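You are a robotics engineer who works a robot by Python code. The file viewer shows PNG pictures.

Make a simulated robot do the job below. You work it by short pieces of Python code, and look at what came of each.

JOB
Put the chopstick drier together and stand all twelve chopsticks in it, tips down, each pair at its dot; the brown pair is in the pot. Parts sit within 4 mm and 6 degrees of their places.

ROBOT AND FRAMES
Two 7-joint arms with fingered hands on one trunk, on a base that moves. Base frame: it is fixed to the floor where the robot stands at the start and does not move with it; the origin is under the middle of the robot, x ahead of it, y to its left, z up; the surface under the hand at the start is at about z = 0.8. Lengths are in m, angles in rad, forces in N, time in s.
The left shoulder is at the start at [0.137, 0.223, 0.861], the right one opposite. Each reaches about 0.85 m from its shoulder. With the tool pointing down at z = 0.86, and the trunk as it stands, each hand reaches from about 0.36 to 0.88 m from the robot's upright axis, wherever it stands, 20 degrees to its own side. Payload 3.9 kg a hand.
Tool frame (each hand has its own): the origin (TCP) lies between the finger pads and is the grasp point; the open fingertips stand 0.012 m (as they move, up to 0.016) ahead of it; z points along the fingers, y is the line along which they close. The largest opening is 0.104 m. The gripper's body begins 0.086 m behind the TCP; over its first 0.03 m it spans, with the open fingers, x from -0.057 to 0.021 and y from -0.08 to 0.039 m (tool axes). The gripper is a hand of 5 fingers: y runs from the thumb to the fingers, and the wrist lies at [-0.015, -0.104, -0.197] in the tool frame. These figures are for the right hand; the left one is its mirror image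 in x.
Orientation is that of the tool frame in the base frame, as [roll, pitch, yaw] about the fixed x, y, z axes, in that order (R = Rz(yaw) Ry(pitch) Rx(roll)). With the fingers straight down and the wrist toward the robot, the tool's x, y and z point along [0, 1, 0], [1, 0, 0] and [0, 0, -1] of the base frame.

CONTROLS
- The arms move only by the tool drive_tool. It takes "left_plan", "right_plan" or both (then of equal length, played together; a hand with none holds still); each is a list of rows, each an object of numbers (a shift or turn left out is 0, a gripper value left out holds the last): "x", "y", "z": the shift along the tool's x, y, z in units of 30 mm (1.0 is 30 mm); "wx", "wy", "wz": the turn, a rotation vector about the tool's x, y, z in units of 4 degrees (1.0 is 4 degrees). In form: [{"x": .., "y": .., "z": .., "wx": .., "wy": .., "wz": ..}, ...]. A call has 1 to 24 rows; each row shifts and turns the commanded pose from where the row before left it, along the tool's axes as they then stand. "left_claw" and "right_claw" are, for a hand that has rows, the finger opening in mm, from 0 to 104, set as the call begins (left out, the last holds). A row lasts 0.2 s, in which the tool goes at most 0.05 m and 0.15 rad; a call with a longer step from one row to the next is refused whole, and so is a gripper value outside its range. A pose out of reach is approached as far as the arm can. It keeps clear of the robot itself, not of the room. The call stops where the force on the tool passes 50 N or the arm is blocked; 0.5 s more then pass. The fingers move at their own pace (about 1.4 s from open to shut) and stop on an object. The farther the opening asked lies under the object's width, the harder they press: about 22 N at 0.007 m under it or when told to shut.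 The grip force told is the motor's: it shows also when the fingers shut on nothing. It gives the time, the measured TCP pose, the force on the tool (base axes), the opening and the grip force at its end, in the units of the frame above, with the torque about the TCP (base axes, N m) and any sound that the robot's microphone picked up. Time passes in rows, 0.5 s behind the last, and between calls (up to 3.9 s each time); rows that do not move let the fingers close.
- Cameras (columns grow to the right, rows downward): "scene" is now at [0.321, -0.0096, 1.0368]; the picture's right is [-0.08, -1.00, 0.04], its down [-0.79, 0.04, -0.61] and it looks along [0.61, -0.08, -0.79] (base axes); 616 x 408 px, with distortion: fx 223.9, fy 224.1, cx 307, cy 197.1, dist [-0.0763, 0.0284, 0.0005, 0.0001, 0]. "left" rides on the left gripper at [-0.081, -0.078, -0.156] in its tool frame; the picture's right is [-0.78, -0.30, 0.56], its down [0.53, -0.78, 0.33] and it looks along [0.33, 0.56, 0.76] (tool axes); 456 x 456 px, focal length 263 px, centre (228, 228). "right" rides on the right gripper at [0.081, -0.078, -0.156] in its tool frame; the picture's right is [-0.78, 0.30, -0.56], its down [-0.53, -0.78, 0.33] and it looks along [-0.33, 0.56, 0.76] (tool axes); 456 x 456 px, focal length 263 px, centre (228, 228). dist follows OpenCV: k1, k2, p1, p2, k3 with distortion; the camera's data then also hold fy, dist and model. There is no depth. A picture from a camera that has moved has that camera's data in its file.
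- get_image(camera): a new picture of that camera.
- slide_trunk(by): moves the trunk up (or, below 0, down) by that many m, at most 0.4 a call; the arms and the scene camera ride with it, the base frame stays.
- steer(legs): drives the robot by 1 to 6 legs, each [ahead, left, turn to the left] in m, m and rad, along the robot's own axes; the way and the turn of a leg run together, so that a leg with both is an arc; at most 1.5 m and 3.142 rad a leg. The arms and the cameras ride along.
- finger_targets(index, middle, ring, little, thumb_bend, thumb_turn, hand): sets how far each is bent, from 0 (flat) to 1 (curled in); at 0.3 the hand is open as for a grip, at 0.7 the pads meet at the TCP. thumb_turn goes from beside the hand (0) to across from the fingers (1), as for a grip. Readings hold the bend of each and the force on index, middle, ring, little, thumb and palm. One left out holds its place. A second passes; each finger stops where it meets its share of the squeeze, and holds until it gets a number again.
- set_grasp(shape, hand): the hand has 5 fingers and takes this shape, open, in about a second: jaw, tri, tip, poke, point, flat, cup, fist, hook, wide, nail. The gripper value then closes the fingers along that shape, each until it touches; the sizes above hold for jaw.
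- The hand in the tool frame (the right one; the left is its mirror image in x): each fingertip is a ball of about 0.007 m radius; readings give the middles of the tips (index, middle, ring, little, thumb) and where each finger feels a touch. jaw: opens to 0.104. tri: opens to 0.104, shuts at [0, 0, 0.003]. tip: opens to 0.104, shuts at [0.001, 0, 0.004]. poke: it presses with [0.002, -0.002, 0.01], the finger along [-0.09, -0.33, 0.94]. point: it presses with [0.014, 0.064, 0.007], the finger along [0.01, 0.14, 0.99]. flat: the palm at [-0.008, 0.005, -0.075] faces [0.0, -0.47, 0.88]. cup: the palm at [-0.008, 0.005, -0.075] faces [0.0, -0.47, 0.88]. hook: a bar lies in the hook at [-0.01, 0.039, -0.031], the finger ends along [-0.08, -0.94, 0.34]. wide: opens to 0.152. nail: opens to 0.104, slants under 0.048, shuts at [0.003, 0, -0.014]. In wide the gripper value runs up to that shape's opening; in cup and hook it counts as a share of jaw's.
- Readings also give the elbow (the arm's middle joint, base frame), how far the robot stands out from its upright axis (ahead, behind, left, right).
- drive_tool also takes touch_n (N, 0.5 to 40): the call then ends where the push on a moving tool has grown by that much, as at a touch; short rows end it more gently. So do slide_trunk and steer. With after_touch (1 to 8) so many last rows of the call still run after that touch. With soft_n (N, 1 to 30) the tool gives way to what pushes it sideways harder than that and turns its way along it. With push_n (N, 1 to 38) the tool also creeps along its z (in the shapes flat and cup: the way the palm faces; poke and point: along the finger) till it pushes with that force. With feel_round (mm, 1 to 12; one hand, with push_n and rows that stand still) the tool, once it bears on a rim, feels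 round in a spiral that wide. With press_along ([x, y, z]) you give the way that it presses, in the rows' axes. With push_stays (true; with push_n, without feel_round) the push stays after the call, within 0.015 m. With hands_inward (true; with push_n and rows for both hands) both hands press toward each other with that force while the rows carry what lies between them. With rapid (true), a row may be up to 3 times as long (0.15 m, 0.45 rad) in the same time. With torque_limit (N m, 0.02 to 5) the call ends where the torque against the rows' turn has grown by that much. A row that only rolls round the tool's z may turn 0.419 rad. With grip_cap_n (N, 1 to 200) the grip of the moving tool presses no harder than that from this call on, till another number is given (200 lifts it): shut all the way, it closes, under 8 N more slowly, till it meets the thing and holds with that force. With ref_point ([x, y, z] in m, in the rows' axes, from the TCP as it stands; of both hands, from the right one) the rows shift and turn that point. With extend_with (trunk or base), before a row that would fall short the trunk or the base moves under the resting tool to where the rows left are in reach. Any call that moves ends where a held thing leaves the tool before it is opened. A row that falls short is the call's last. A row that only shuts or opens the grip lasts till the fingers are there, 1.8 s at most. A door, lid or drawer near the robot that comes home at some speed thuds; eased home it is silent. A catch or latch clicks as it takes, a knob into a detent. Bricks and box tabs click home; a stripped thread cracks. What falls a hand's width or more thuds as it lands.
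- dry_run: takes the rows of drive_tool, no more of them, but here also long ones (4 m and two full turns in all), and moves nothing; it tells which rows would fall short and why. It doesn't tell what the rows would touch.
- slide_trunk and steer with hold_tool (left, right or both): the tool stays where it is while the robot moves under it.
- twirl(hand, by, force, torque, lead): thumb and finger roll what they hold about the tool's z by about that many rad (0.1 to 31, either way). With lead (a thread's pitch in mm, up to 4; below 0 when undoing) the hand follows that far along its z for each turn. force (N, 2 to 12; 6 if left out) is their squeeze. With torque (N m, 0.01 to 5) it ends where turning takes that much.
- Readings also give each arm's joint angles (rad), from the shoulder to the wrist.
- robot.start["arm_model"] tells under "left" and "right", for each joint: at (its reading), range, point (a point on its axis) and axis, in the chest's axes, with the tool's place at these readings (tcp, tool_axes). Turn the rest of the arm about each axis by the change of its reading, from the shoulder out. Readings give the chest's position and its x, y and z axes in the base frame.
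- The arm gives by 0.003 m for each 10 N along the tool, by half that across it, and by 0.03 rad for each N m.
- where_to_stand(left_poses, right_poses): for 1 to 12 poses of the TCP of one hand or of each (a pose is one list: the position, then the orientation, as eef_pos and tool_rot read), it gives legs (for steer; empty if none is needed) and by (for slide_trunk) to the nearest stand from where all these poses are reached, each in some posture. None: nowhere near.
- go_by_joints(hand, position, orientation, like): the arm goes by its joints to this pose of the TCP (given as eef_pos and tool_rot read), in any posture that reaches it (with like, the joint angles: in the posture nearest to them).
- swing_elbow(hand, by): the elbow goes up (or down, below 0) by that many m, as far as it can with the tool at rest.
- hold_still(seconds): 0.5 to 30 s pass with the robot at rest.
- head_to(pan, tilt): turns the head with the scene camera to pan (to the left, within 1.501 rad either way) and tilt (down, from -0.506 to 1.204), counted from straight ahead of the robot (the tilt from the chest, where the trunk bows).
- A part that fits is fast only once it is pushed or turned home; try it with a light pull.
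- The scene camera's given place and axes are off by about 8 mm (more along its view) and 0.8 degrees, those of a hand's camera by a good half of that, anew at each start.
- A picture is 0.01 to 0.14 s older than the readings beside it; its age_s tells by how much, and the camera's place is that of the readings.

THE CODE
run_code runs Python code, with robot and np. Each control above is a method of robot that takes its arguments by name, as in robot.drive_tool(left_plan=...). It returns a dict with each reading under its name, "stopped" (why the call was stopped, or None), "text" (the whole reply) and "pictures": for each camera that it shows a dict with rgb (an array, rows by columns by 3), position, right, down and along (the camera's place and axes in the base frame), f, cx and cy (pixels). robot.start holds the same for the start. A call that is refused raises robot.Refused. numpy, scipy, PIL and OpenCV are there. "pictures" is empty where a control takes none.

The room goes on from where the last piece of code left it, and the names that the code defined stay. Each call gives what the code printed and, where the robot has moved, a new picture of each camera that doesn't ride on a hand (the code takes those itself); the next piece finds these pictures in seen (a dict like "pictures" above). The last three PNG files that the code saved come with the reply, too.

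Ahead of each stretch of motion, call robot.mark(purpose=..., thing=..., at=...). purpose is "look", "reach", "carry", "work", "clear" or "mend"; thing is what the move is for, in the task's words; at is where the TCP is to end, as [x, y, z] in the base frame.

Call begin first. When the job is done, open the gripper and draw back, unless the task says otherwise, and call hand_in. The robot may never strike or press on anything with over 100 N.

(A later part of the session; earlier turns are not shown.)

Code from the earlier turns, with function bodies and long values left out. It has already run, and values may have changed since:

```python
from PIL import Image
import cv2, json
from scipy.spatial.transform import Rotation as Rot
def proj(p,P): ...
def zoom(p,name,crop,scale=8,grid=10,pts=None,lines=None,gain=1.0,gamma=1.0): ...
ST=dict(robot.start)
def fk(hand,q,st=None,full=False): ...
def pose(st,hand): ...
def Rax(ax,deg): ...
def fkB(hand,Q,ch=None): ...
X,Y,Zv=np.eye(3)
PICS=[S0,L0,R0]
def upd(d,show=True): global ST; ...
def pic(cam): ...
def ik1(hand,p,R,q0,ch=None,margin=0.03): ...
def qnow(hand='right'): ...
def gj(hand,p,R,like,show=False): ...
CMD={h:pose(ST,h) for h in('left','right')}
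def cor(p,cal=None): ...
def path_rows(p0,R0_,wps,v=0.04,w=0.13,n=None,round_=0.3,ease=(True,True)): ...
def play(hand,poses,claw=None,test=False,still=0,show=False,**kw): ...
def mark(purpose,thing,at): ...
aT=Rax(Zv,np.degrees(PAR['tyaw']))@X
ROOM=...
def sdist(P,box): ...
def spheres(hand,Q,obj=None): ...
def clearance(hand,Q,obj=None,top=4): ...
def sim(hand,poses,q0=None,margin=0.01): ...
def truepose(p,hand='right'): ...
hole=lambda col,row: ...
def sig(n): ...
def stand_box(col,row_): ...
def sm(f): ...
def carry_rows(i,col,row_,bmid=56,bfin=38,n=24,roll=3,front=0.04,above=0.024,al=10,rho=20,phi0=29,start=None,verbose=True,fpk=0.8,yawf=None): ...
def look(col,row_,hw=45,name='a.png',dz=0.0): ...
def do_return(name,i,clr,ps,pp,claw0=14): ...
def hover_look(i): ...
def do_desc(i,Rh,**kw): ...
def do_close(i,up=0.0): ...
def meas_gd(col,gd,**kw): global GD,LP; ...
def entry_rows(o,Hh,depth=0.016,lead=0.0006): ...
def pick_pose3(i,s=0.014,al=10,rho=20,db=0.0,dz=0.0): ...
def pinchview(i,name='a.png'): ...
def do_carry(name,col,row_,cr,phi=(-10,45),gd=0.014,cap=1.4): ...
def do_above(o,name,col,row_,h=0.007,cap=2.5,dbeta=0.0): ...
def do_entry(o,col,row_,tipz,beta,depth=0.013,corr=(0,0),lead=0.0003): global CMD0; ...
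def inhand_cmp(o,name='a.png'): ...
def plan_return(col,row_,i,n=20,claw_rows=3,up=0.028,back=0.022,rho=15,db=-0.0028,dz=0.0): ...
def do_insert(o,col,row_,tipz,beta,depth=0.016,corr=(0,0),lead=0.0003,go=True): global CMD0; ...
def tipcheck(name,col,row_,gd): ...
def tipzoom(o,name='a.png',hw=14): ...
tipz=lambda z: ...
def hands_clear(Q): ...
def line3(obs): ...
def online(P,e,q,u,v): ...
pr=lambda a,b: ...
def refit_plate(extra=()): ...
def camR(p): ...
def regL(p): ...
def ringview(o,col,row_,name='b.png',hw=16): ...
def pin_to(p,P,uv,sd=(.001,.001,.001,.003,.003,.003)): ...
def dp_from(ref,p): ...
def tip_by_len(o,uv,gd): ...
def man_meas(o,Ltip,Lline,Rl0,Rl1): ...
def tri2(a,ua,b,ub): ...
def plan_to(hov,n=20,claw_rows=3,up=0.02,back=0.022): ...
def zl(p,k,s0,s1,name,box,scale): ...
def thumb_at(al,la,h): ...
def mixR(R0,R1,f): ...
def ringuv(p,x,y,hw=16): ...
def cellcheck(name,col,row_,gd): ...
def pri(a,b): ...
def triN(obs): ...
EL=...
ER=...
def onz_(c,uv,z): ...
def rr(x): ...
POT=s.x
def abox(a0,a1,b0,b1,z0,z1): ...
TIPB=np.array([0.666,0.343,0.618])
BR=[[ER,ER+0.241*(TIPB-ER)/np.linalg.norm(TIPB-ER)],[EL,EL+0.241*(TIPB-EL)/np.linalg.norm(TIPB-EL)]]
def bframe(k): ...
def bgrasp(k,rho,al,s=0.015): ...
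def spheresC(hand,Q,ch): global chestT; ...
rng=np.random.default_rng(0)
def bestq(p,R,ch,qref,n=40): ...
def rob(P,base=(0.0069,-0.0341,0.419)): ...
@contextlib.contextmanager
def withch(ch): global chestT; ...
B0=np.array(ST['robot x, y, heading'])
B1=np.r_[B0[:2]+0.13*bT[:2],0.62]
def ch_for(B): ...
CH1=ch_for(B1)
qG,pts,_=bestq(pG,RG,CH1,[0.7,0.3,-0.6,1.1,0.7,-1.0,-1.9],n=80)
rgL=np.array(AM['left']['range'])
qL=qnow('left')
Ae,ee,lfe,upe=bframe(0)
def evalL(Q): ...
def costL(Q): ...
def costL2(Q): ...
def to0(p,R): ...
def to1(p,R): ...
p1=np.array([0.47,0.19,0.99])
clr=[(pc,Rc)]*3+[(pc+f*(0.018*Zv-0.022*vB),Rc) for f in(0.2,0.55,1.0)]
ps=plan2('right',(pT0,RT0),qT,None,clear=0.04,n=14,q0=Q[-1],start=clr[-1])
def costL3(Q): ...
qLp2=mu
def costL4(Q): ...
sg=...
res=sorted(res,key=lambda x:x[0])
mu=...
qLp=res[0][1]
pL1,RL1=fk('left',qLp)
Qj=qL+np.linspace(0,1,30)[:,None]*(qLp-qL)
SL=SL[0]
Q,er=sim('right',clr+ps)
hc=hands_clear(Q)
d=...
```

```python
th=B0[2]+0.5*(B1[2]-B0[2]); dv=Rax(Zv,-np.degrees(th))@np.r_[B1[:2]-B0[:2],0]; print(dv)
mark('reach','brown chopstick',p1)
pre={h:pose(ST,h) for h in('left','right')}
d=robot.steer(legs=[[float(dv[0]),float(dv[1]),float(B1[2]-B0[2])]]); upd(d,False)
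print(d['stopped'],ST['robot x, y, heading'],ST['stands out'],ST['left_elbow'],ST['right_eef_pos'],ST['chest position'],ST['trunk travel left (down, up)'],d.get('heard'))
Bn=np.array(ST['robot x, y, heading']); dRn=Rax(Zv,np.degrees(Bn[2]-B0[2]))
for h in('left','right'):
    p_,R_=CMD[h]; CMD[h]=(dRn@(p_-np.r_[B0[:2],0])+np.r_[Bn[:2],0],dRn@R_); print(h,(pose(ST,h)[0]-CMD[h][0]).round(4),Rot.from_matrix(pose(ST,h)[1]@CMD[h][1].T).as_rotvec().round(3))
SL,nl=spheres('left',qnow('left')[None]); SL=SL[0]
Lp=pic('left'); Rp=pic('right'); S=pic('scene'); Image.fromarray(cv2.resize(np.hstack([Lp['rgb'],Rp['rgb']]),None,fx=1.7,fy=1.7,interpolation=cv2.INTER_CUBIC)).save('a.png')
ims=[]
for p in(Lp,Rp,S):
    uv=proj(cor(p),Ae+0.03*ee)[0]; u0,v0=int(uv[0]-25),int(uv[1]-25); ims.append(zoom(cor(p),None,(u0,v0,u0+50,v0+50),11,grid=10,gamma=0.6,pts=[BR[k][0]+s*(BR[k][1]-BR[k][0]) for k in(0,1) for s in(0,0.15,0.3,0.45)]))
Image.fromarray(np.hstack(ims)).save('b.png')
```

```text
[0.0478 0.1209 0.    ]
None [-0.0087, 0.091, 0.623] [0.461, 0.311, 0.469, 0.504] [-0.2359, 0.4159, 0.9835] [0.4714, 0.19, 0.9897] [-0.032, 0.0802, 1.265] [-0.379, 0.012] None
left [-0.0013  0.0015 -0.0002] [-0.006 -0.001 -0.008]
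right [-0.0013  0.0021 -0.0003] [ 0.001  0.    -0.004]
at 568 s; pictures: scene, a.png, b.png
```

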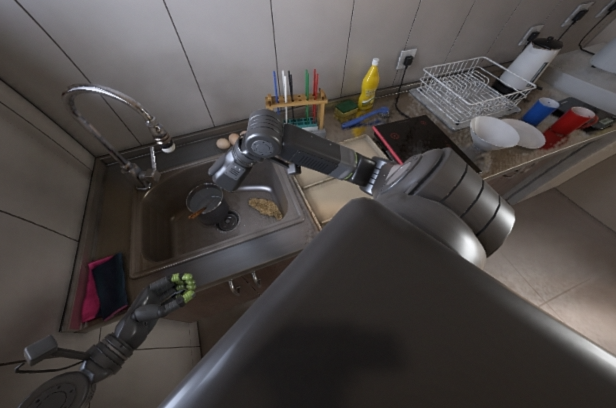

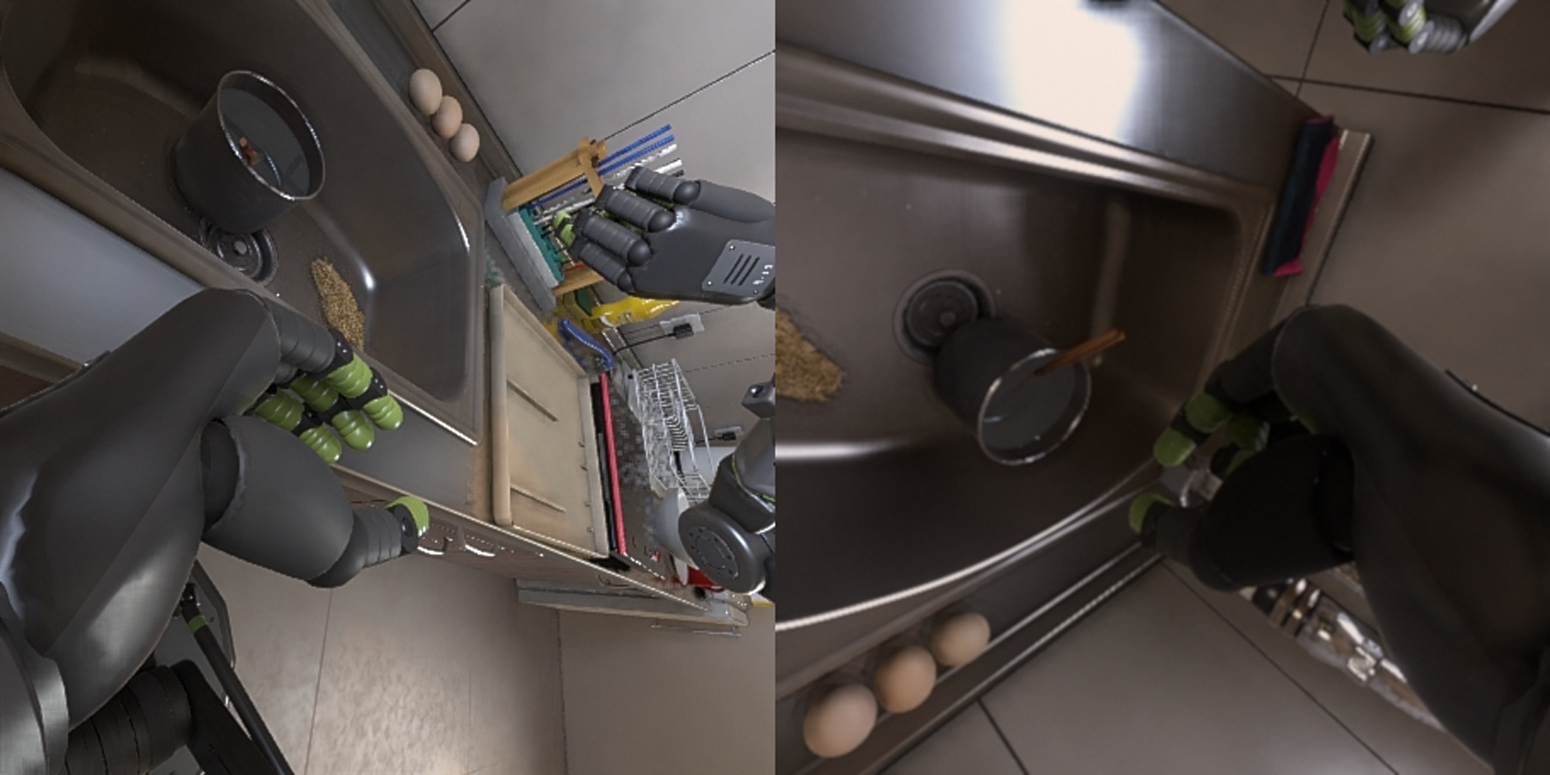

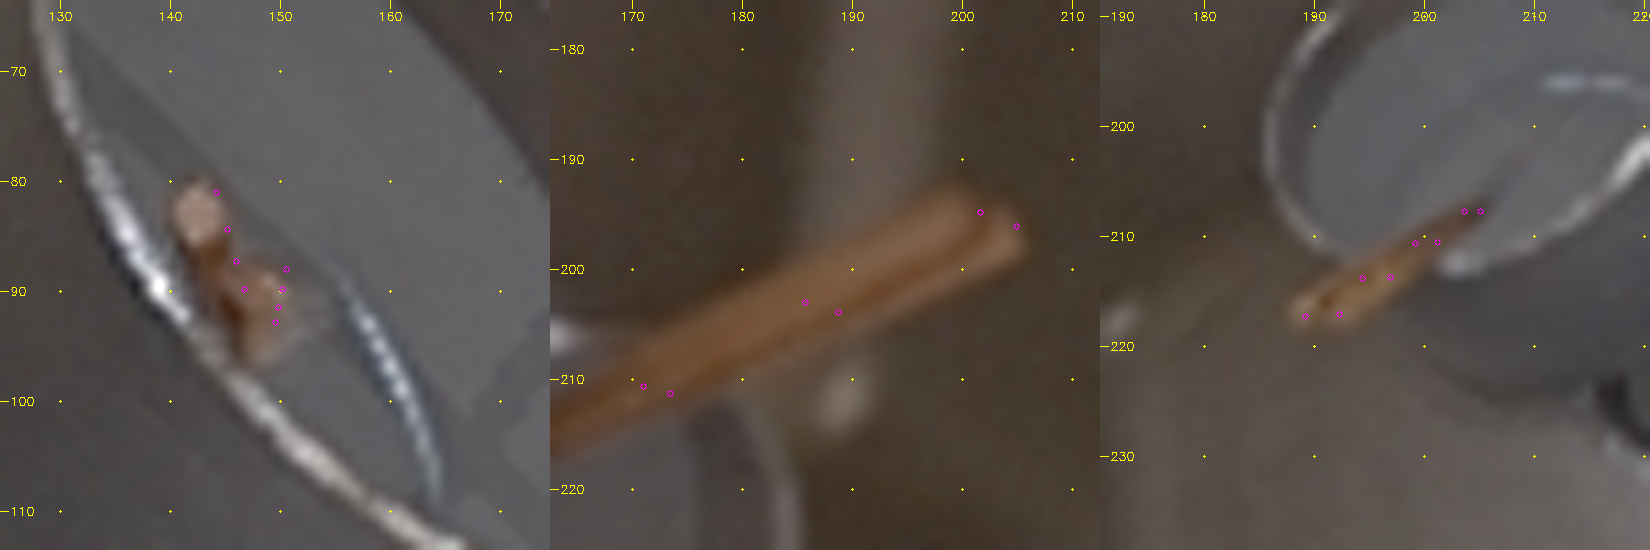

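```python
kL,kR,kS=len(PICS)-3,len(PICS)-2,len(PICS)-1; print([PICS[k]['cam'] for k in(kL,kR,kS)])
EL2,r1=triN([(kL,(142.3,82.8)),(kL,(142.3,82.8)),(kR,(203.8,197.4)),(kR,(203.8,197.4)),(80,(359.3,267.0)),(149,(318.3,276.3)),(kS,(189,216.8))])
ER2,r2=triN([(kL,(148.8,89.7)),(kL,(148.8,89.7)),(kR,(199.8,194.4)),(kR,(199.8,194.4)),(80,(364.5,267.8)),(149,(323.1,276.6)),(kS,(192.4,217))])
print(EL2.round(4),r1,ER2.round(4),r2)
print('moved (along,left,up)',[[round(float((n_-o_)@v*1e3),1) for v in(ee,lfe,upe)] for n_,o_ in((EL2,EL),(ER2,ER))],'sep',[round(float((EL2-ER2)@v*1e3),1) for v in(ee,lfe,upe)])
TIP2=TIPB-0.002*upe
BR=[[E_,E_+0.241*(TIP2-E_)/np.linalg.norm(TIP2-E_)] for E_ in(ER2,EL2)]
Ae,ee,lfe,upe=bframe(0)
pG,RG=bgrasp(0,-90,33,s=0.015); qG,_,pts=ik1('right',pG,RG,qG); print(pG.round(4),qG.round(2),clearance('right',qG,None,3),hands_clear(qG))
P0=pG-0.028*lfe-0.002*ee
q0_,_,_=ik1('right',P0,RG,qG); print(q0_.round(2),clearance('right',q0_,None,3))
wps=[(P0-0.035*lfe+0.075*Zv+0.012*aT,mixR(CMD['right'][1],RG,0.85)),(P0-0.014*lfe+0.012*Zv,RG),(P0,RG)]
rows=path_rows(*CMD['right'],wps,0.028,0.1); print(len(rows))
Q,er=sim('right',rows); print(er.max(),Q[-1].round(2),clearance('right',Q,None,4),hands_clear(Q))
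print([p.round(3).tolist() for p,R in rows]); print(play('right',rows,test=True))
```

```text
['left', 'right', 'scene']
[0.4947 0.3922 0.7742] [2.3, 2.3, 2.2, 2.2, 0.8, 1.7, 2.5] [0.4914 0.3806 0.7749] [1.2, 1.2, 0.1, 0.1, 1.2, 0.2, 1.8]
moved (along,left,up) [[3.5, 1.0, -1.6], [3.8, 0.9, -2.7]] sep [1.2, 12.1, 0.1]
[0.4994 0.3775 0.7673] [ 0.66  0.14 -0.87  1.05  0.52 -0.99 -2.05] [(0.036, 'pot', 'hand0', 0), (0.042, 'rail', 'hand4', 0), (0.074, 'spout', 'fore1.00', 0)] (0.139, 'fore1.00', 'hand1', 0)
[ 0.59  0.22 -0.87  1.2   0.51 -1.03 -2.02] [(0.031, 'rail', 'hand4', 0), (0.042, 'pot', 'hand0', 0), (0.089, 'spout', 'fore1.00', 0)]
13
4.078835903028564e-16 [ 0.61  0.24 -0.91  1.2   0.53 -1.01 -1.99] [(0.029, 'rail', 'hand4', 10), (0.042, 'pot', 'hand0', 12), (0.088, 'spout', 'hand5', 7), (0.122, 'counter', 'upper1.00', 10)] (0.14, 'fore1.00', 'hand1', 12)
[[0.474, 0.195, 0.982], [0.476, 0.208, 0.967], [0.479, 0.225, 0.948], [0.483, 0.242, 0.929], [0.486, 0.258, 0.91], [0.489, 0.275, 0.892], [0.492, 0.292, 0.873], [0.495, 0.309, 0.854], [0.495, 0.321, 0.832], [0.492, 0.329, 0.808], [0.49, 0.336, 0.784], [0.491, 0.346, 0.773], [0.492, 0.35, 0.769]]
13 rows: every row is in reach
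every row is in reach
at 568 s; pictures: scene
```

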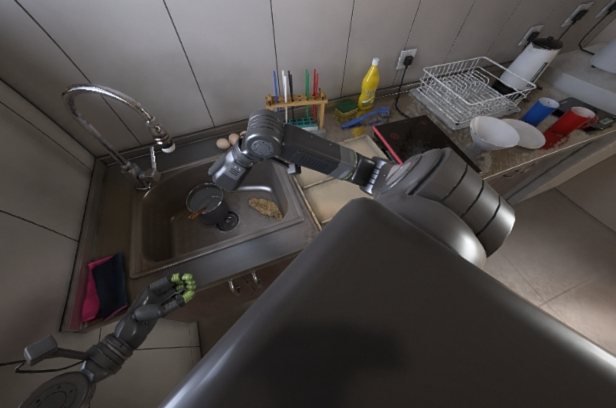

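```python
mark('reach','brown chopstick',pG)
d=play('right',rows)
def bview(k,name='a.png',S_=False):
    Lp=pic('left'); Rp=pic('right'); ims=[]; A,e,lf,up=bframe(k)
    pos,R=pose(ST,'right'); ft=np.array(ST['right_fingertips'])
    for p,hw in((Lp,32),(Rp,48)):
        c=cor(p); uv=proj(c,A+0.012*e-0.006*lf)[0]; u0,v0=int(uv[0]-hw),int(uv[1]-hw); ps_,Rs_=(truepose(p) if p['cam']=='right' else (pos,R))
        ims.append(zoom(c,None,(u0,v0,u0+2*hw,v0+2*hw),768//(2*hw),grid=10,gamma=0.55,pts=[BR[j][0]+s*(BR[j][1]-BR[j][0]) for j in range(k,2) for s in(0,0.0625,0.125,0.25)]+[ps_+Rs_@ft[0],ps_+Rs_@ft[4]]))
    Image.fromarray(np.hstack(ims)).save(name)
    for nm,(ps_,Rs_) in(('pic',truepose(Rp)),('read',(pos,R)),('cmd',CMD['right'])): print(nm,[[round(float((ps_+Rs_@ft[j]-A)@v*1e3),1) for v in(e,lf,up)] for j in(0,4)])
    return Lp,Rp
Lp,Rp=bview(0)
Image.fromarray(cv2.resize(np.hstack([Lp['rgb'],Rp['rgb']]),None,fx=1.7,fy=1.7,interpolation=cv2.INTER_CUBIC)).save('b.png')
```

```text
t 570.7 stopped None pos [0.4898 0.3514 0.7696] err [-0.0023  0.001   0.001 ] rot err [-0.002 -0.001 -0.007] F [0.0, -0.6, 0.8] T [0.01, -0.05, -0.02] open 0.0155 grip 0.1
   q [0.618, 0.243, -0.922, 1.21, 0.52, -1.018, -1.969] elbow [0.3257, -0.0176, 1.0113] ff [0.0, 0.0, 0.0, 0.0, 0.0, 0.1]
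   >> right joints allow a turn about the tool's z of: [3.142, -2.618]
pic [[9.7, -26.9, -15.7], [9.5, -27.7, 14.5]]
read [[10.1, -26.7, -15.4], [9.9, -27.5, 14.8]]
cmd [[12.5, -27.2, -14.5], [12.4, -27.9, 15.7]]
at 571 s; pictures: scene, a.png, b.png
```

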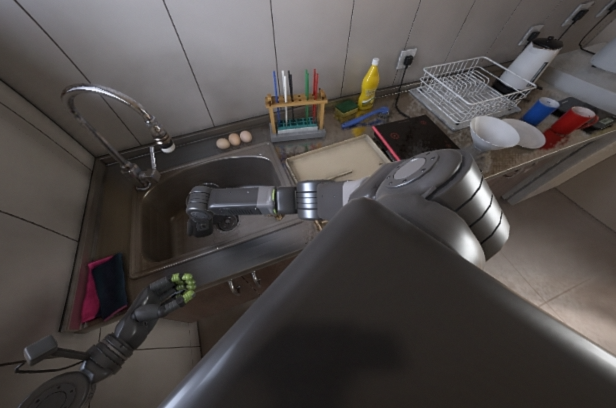

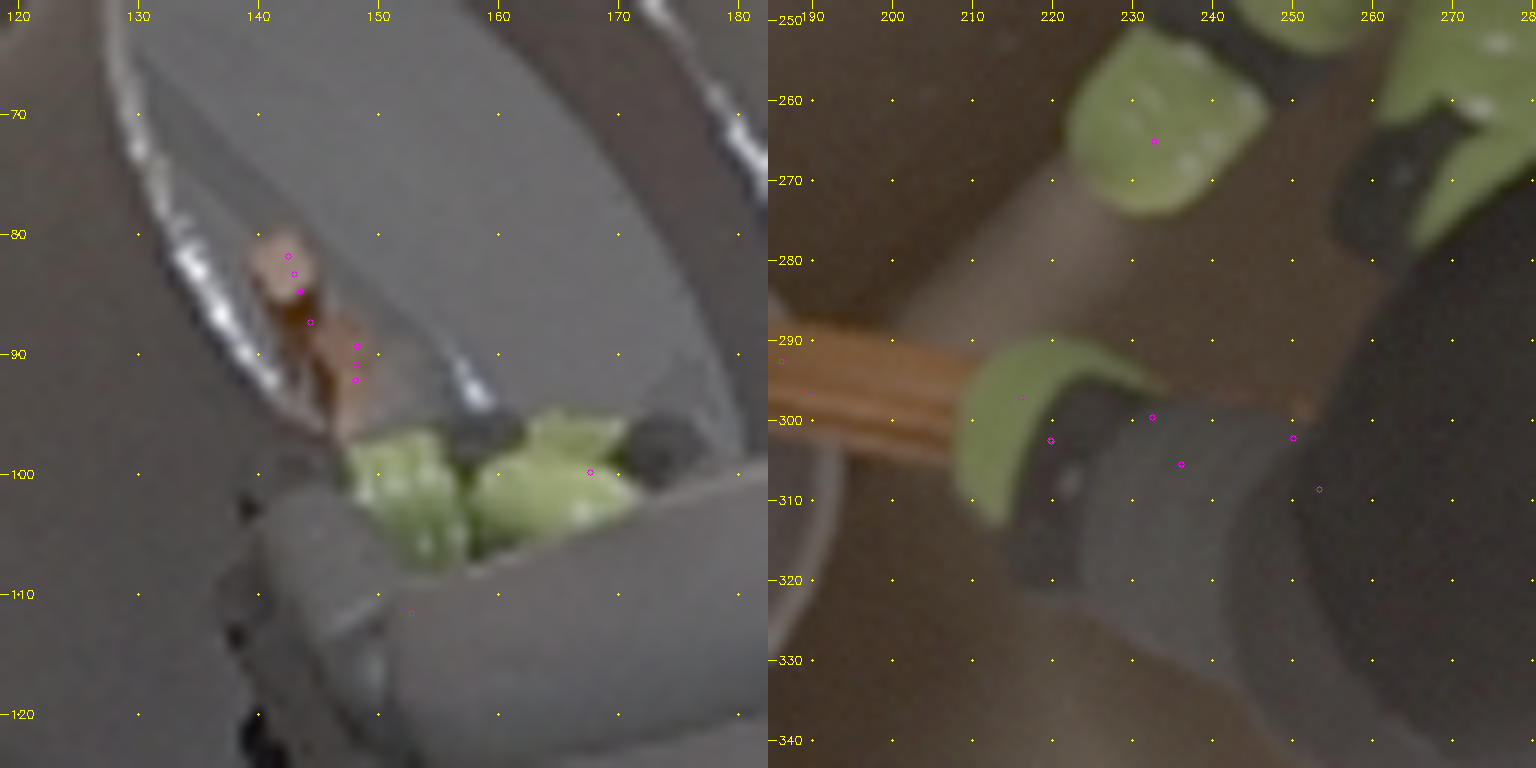

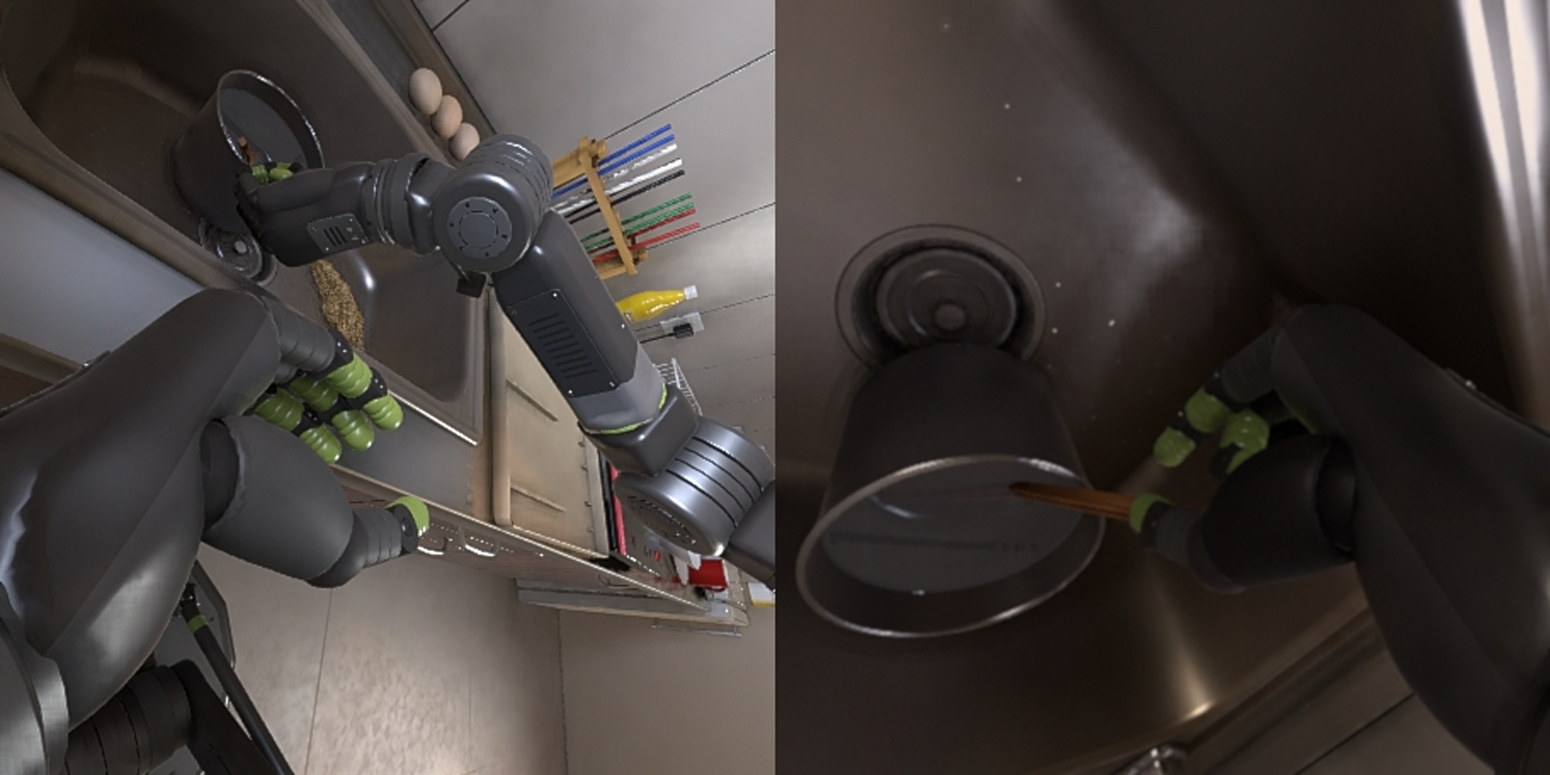

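```python
pc,Rc=CMD['right']; D=0.0273*lfe+0.0048*ee+0.0002*upe
rows=[(pc+f*D,Rc) for f in(0.12,0.4,0.7,0.9,1.0)]
d=play('right',rows,touch_n=3); print(d.get('right_touch'))
Lp,Rp=bview(0)
```

```text
t 572.5 stopped None pos [0.5008 0.3774 0.7645] err [-0.0007  0.0011 -0.0011] rot err [-0.002 -0.001 -0.006] F [-0.1, 0.0, 0.3] T [-0.01, -0.01, 0.03] open 0.0155 grip 0.0
   q [0.679, 0.162, -0.925, 1.049, 0.541, -0.97, -2.012] elbow [0.3232, 0.0167, 1.0206] ff [0.0, 0.0, 0.0, 0.0, 0.0, 0.1]
   >> right joints allow a turn about the tool's z of: [2.967, -1.571]
None
pic [[16.1, 0.0, -15.7], [15.9, -0.7, 14.5]]
read [[17.4, 1.0, -15.7], [17.2, 0.2, 14.5]]
cmd [[17.3, 0.1, -14.3], [17.2, -0.6, 15.9]]
at 573 s; pictures: scene, a.png
```

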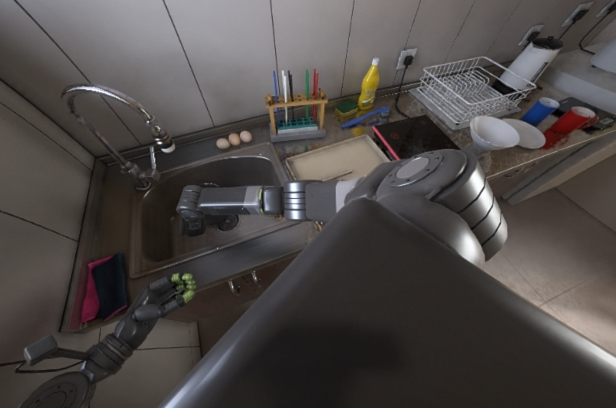

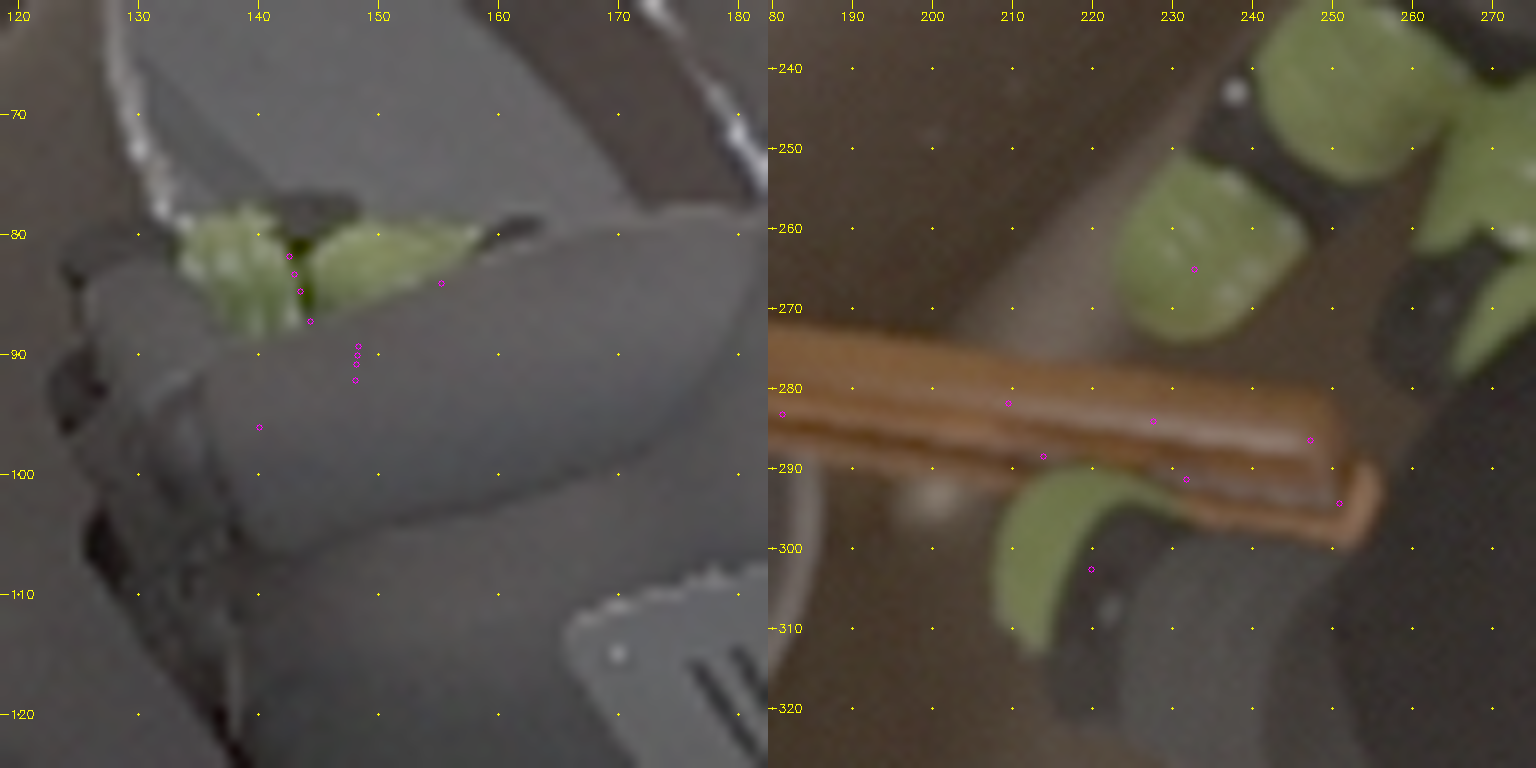

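```python
d=play('right',[],claw=0,still=6,grip_cap_n=3.5); print(d.get('right_touch'),ST['right_bend'],ST['right_fingertips'][0],ST['right_fingertips'][4])
Lp,Rp=bview(0)
zoom(cor(Rp),'b.png',(90,230,290,330),6,grid=0,gamma=0.55)
```

```text
t 574.7 stopped None pos [0.5007 0.3777 0.765 ] err [-0.0008  0.0014 -0.0006] rot err [ 0.002 -0.    -0.004] F [0.2, -0.7, 0.5] T [-0.02, 0.0, -0.02] open 0.0004 grip 3.3
   q [0.679, 0.162, -0.925, 1.051, 0.541, -0.972, -2.012] elbow [0.3232, 0.0167, 1.0206] ff [3.6, 0.1, 0.0, 0.0, 4.7, 0.0]
   >> right joints allow a turn about the tool's z of: [2.967, -1.571]
[[0.0008, 0.0018, 0.0037], None, None, None, [-0.0002, -0.0037, 0.0033]] [0.68, 0.98, 0.99, 1.0, 0.69, 1.0] [0.0009, 0.008, 0.0047] [0.0, -0.0102, 0.0022]
pic [[17.0, -0.1, -8.9], [14.4, -0.7, 9.3]]
read [[18.3, 1.0, -8.9], [15.7, 0.3, 9.3]]
cmd [[18.7, -0.2, -7.8], [16.1, -0.8, 10.4]]
at 575 s; pictures: scene, a.png, b.png
```

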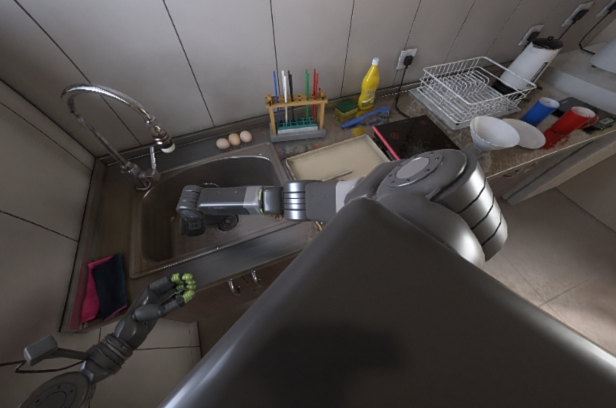

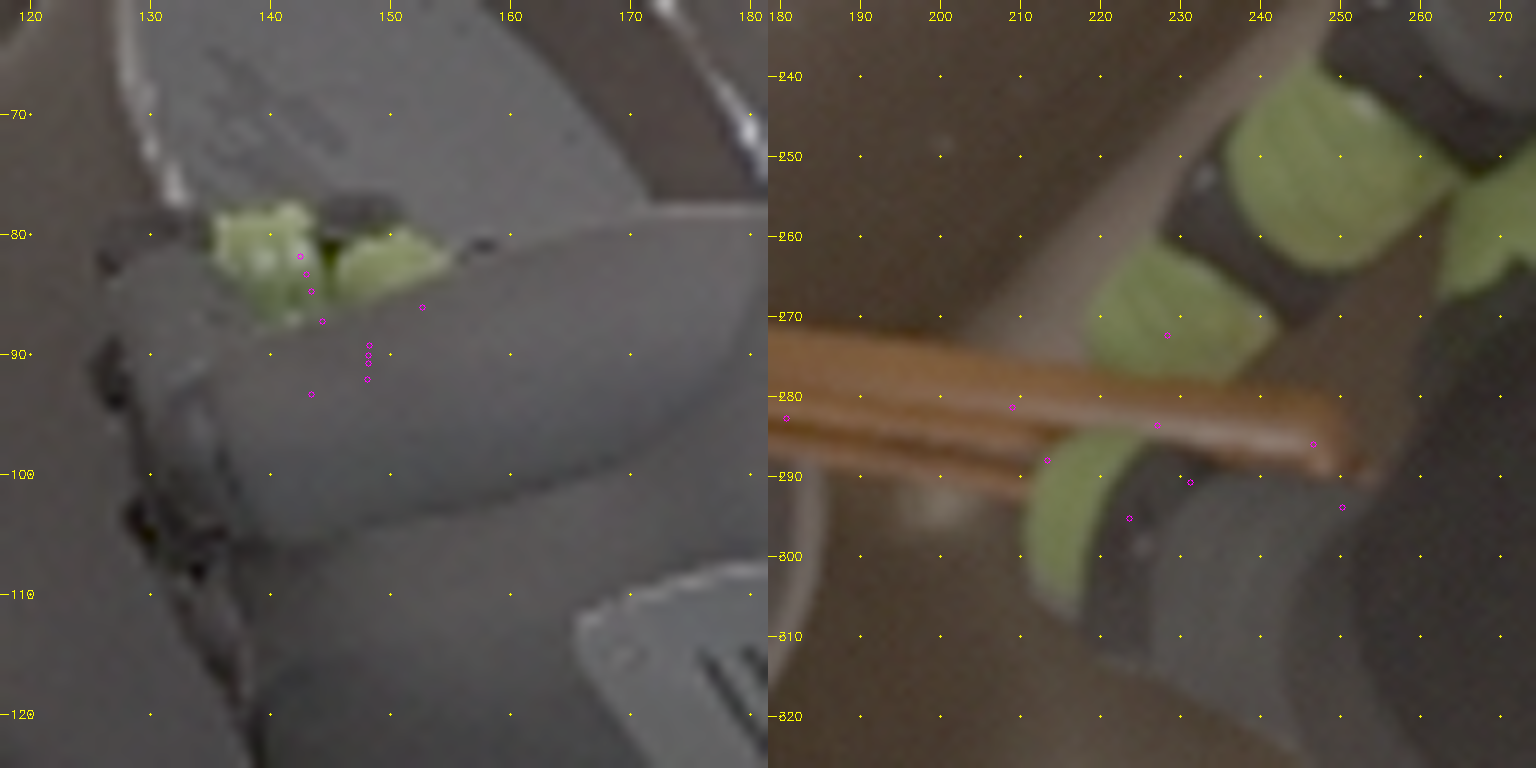

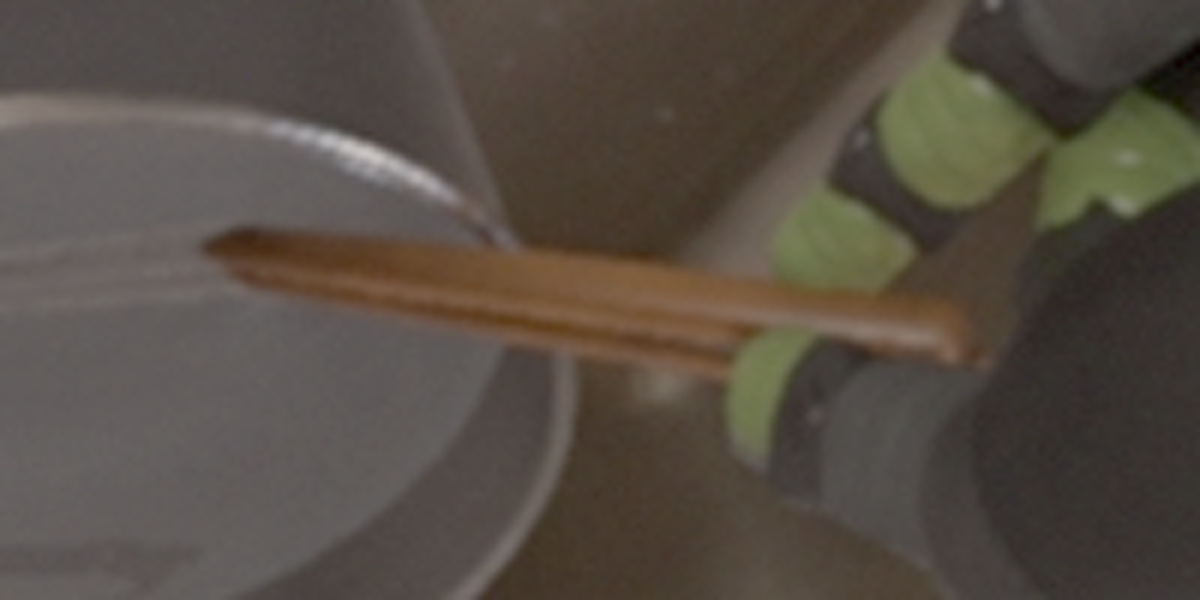

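```python
from scipy.interpolate import PchipInterpolator
IHP=np.array([0.0005,-0.001,0.0035])
def swing(a,b):
    ax=np.cross(a,b); n=np.linalg.norm(ax)
    return np.eye(3) if n<1e-9 else Rot.from_rotvec(ax/n*np.arctan2(n,a@b)).as_matrix()
def stick_dir(sl,az): sl,az=np.radians(sl),np.radians(az); return np.array([np.sin(sl)*np.cos(az),np.sin(sl)*np.sin(az),-np.cos(sl)])
def keyed(keys,ts,R0,e0):
    """keys: (t, pinch xyz, slant, azimuth, roll)"""
    K=np.array([[k[0],*k[1],*k[2:]] for k in keys]); f=PchipInterpolator(K[:,0],K[:,1:]); out=[];E=[]
    for t in ts:
        v=f(t); e=stick_dir(v[3],v[4]); R=swing(e0,e)@Rax(e0,v[5])@R0; out.append((v[:3]-R@IHP,R)); E.append((v[:3],e))
    return out,E
def stick_report(E,lp,skip=('pot',)):
    out=[]
    for P,e in E:
        B=P+lp*e; s=np.linspace(0,1,40)[:,None]; X=P+s*(B-P); r=np.linalg.norm(X[:,:2]-POT[:2],axis=1); dz=np.maximum(0,X[:,2]-POT[2]); dp=np.hypot(r-(POT[3]-0.007*np.clip((POT[2]-X[:,2])/0.115,0,1)),dz).min()
        c,k=min((float(sdist(X[None],b).min()),k) for k,b in ROOM.items() if k not in skip); out.append((B.round(3).tolist(),round(float(dp),3),round(c,3),k))
    return out
def out_rows(k,n=10):
    A,e,lf,up=bframe(k); pc,Rc=CMD['right']; P=pc+Rc@IHP; sl=np.degrees(np.arccos(-e[2])); az=np.degrees(np.arctan2(e[1],e[0]))
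    keys=[(0,P,sl,az,0),(1,P-0.002*lf-0.003*e+0.0015*up,sl,az,0),(2,P-0.006*lf-0.009*e+0.005*up,sl,az,0),(3,P-0.011*lf-0.018*e+0.013*up,sl-1,az,0),(5,P+[-0.008,-0.020,0.065],sl-8,az+3,0),(8,P+[0.004,-0.036,0.145],sl-19,az+6,-4),(10,P+[0.01,-0.046,0.17],sl-23,az+6,-8)]
    return keyed(keys,np.arange(1,n+1),Rc,e)
print((Rax(ee,-90)@CMD['right'][1])[:,1].round(2),(Rax(ee,90)@CMD['right'][1])[:,1].round(2))
rows,E=out_rows(0)
Q,er=sim('right',rows); print(er.max(),Q[-1].round(2),clearance('right',Q,None,4),hands_clear(Q))
for r in stick_report(E,0.224): print(r)
```

```text
[-0.21 -0.98  0.  ] [0.21 0.98 0.  ]
5.669977483631582e-16 [ 0.87  0.38 -0.69  1.3   1.17 -1.52 -2.21] [(0.011, 'spout', 'hand5', 8), (0.037, 'pot', 'hand0', 0), (0.039, 'rail', 'hand4', 1), (0.056, 'arc', 'fore1.00', 9)] (0.139, 'fore1.00', 'hand1', 1)
([0.666, 0.34, 0.618], 0.0, 0.003, 'sfloor')
([0.663, 0.337, 0.625], 0.002, 0.01, 'sfloor')
([0.659, 0.333, 0.634], 0.005, 0.019, 'sfloor')
([0.651, 0.333, 0.645], 0.013, 0.03, 'sfloor')
([0.64, 0.334, 0.658], 0.024, 0.043, 'sfloor')
([0.631, 0.334, 0.676], 0.032, 0.061, 'sfloor')
([0.623, 0.332, 0.697], 0.038, 0.076, 'sback')
([0.617, 0.329, 0.714], 0.039, 0.082, 'sback')
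([0.613, 0.325, 0.724], 0.037, 0.079, 'spout')
([0.61, 0.321, 0.732], 0.034, 0.069, 'spout')
at 575 s; pictures: none, as the robot has not moved
```

```python
P1,r=triN([(kS,(168,148)),(3,(118,193)),(80,(830/2.4,428/2.4)),(392,(424,107))]); print('spout end',P1.round(3),r)
P2,r=triN([(kS,(152,122)),(3,(95,150)),(80,(790/2.4,315/2.4))]); print('spout top',P2.round(3),r)
ROOM['spout']=(np.eye(3),np.r_[(P1[:2]+P2[:2])/2,(P1[2]+P2[2])/2+0.02],np.array([0.028,0.03,(P2[2]-P1[2])/2+0.03]))
def out_rows(k,n=10):
    A,e,lf,up=bframe(k); pc,Rc=CMD['right']; P=pc+Rc@IHP; sl=np.degrees(np.arccos(-e[2])); az=np.degrees(np.arctan2(e[1],e[0]))
    keys=[(0,P,sl,az,0),(1,P-0.002*lf-0.003*e+0.0015*up,sl,az,0),(2,P-0.006*lf-0.009*e+0.005*up,sl,az,0),(3,P-0.011*lf-0.018*e+0.013*up,sl-1,az,1),(5,P+[-0.010,-0.024,0.065],sl-7,az+5,7),(8,P+[-0.008,-0.055,0.15],sl-14,az+15,21),(10,P+[-0.005,-0.07,0.18],sl-17,az+19,27)]
    return keyed(keys,np.arange(1,n+1),Rc,e)
rows,E=out_rows(0)
Q,er=sim('right',rows); print(er.max(),Q[-1].round(2),clearance('right',Q,None,4),hands_clear(Q))
for r in stick_report(E,0.224): print(r)
print(play('right',rows,test=True))
```

```text
spout end [0.592 0.361 1.007] [1.3, 6.0, 6.0, 1.8]
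spout top [0.601 0.361 1.103] [8.1, 4.2, 4.4]
4.845530933310189e-16 [ 0.48  0.51 -0.56  1.81  0.83 -1.07 -1.71] [(0.037, 'pot', 'hand0', 0), (0.039, 'rail', 'hand4', 2), (0.075, 'spout', 'hand0', 9), (0.114, 'sleft', 'hand3', 0)] (0.139, 'fore1.00', 'hand1', 1)
([0.666, 0.34, 0.618], 0.0, 0.003, 'sfloor')
([0.663, 0.337, 0.625], 0.002, 0.01, 'sfloor')
([0.659, 0.333, 0.634], 0.005, 0.019, 'sfloor')
([0.65, 0.333, 0.645], 0.014, 0.03, 'sfloor')
([0.641, 0.335, 0.661], 0.023, 0.046, 'sfloor')
([0.635, 0.334, 0.683], 0.03, 0.064, 'sback')
([0.628, 0.332, 0.708], 0.034, 0.071, 'sback')
([0.623, 0.328, 0.729], 0.037, 0.077, 'sback')
([0.618, 0.325, 0.743], 0.038, 0.082, 'sback')
([0.615, 0.321, 0.753], 0.04, 0.085, 'sback')
10 rows: every row is in reach
every row is in reach
at 575 s; pictures: scene
```

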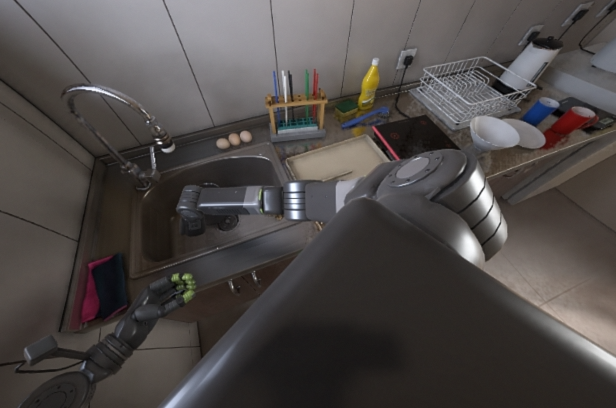

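```python
mark('carry','brown chopstick',hole(3,1)+[0,0,0.107])
d=play('right',rows); print(d.get('right_touch'),ST['right_fingertips'][0],ST['right_fingertips'][4])
Lp=pic('left'); Rp=pic('right'); S=pic('scene'); P_,e_=E[-1]
pts=[P_+s*e_ for s in(-0.017,0.05,0.1,0.15,0.2,0.224)]+[BR[1][0]]
Image.fromarray(np.hstack([zoom(cor(Lp),None,(100,20,330,200),4,grid=0,gamma=0.6,pts=pts),zoom(cor(Rp),None,(0,170,280,350),4,grid=0,gamma=0.6,pts=pts)])).save('a.png')
```

```text
t 577.2 stopped None pos [0.497  0.3069 0.9449] err [ 0.0003  0.0006 -0.0011] rot err [ 0.005  0.002 -0.004] F [0.0, 0.2, 0.4] T [0.01, -0.03, -0.02] open 0.0002 grip 4.1
   q [0.464, 0.501, -0.543, 1.815, 0.817, -1.072, -1.71] elbow [0.3372, -0.1156, 1.0131] ff [4.1, 0.0, 0.0, 0.0, 4.2, 0.0]
   >> right joints allow a turn about the tool's z of: [1.745, -3.491]
[[0.0014, 0.0031, 0.0051], None, None, None, [0.0002, -0.0038, 0.002]] [0.0009, 0.0083, 0.0049] [0.0, -0.0102, 0.0022]
at 577 s; pictures: scene
```

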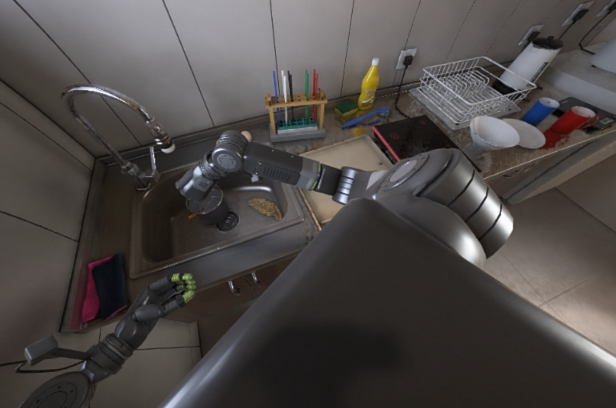

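```python
zoom(cor(Lp),'a.png',(100,20,330,200),5,grid=10,gamma=0.6,pts=pts); zoom(cor(Rp),'b.png',(0,170,280,350),5,grid=10,gamma=0.6,pts=pts);
```

```text
at 577 s; pictures: a.png, b.png
```

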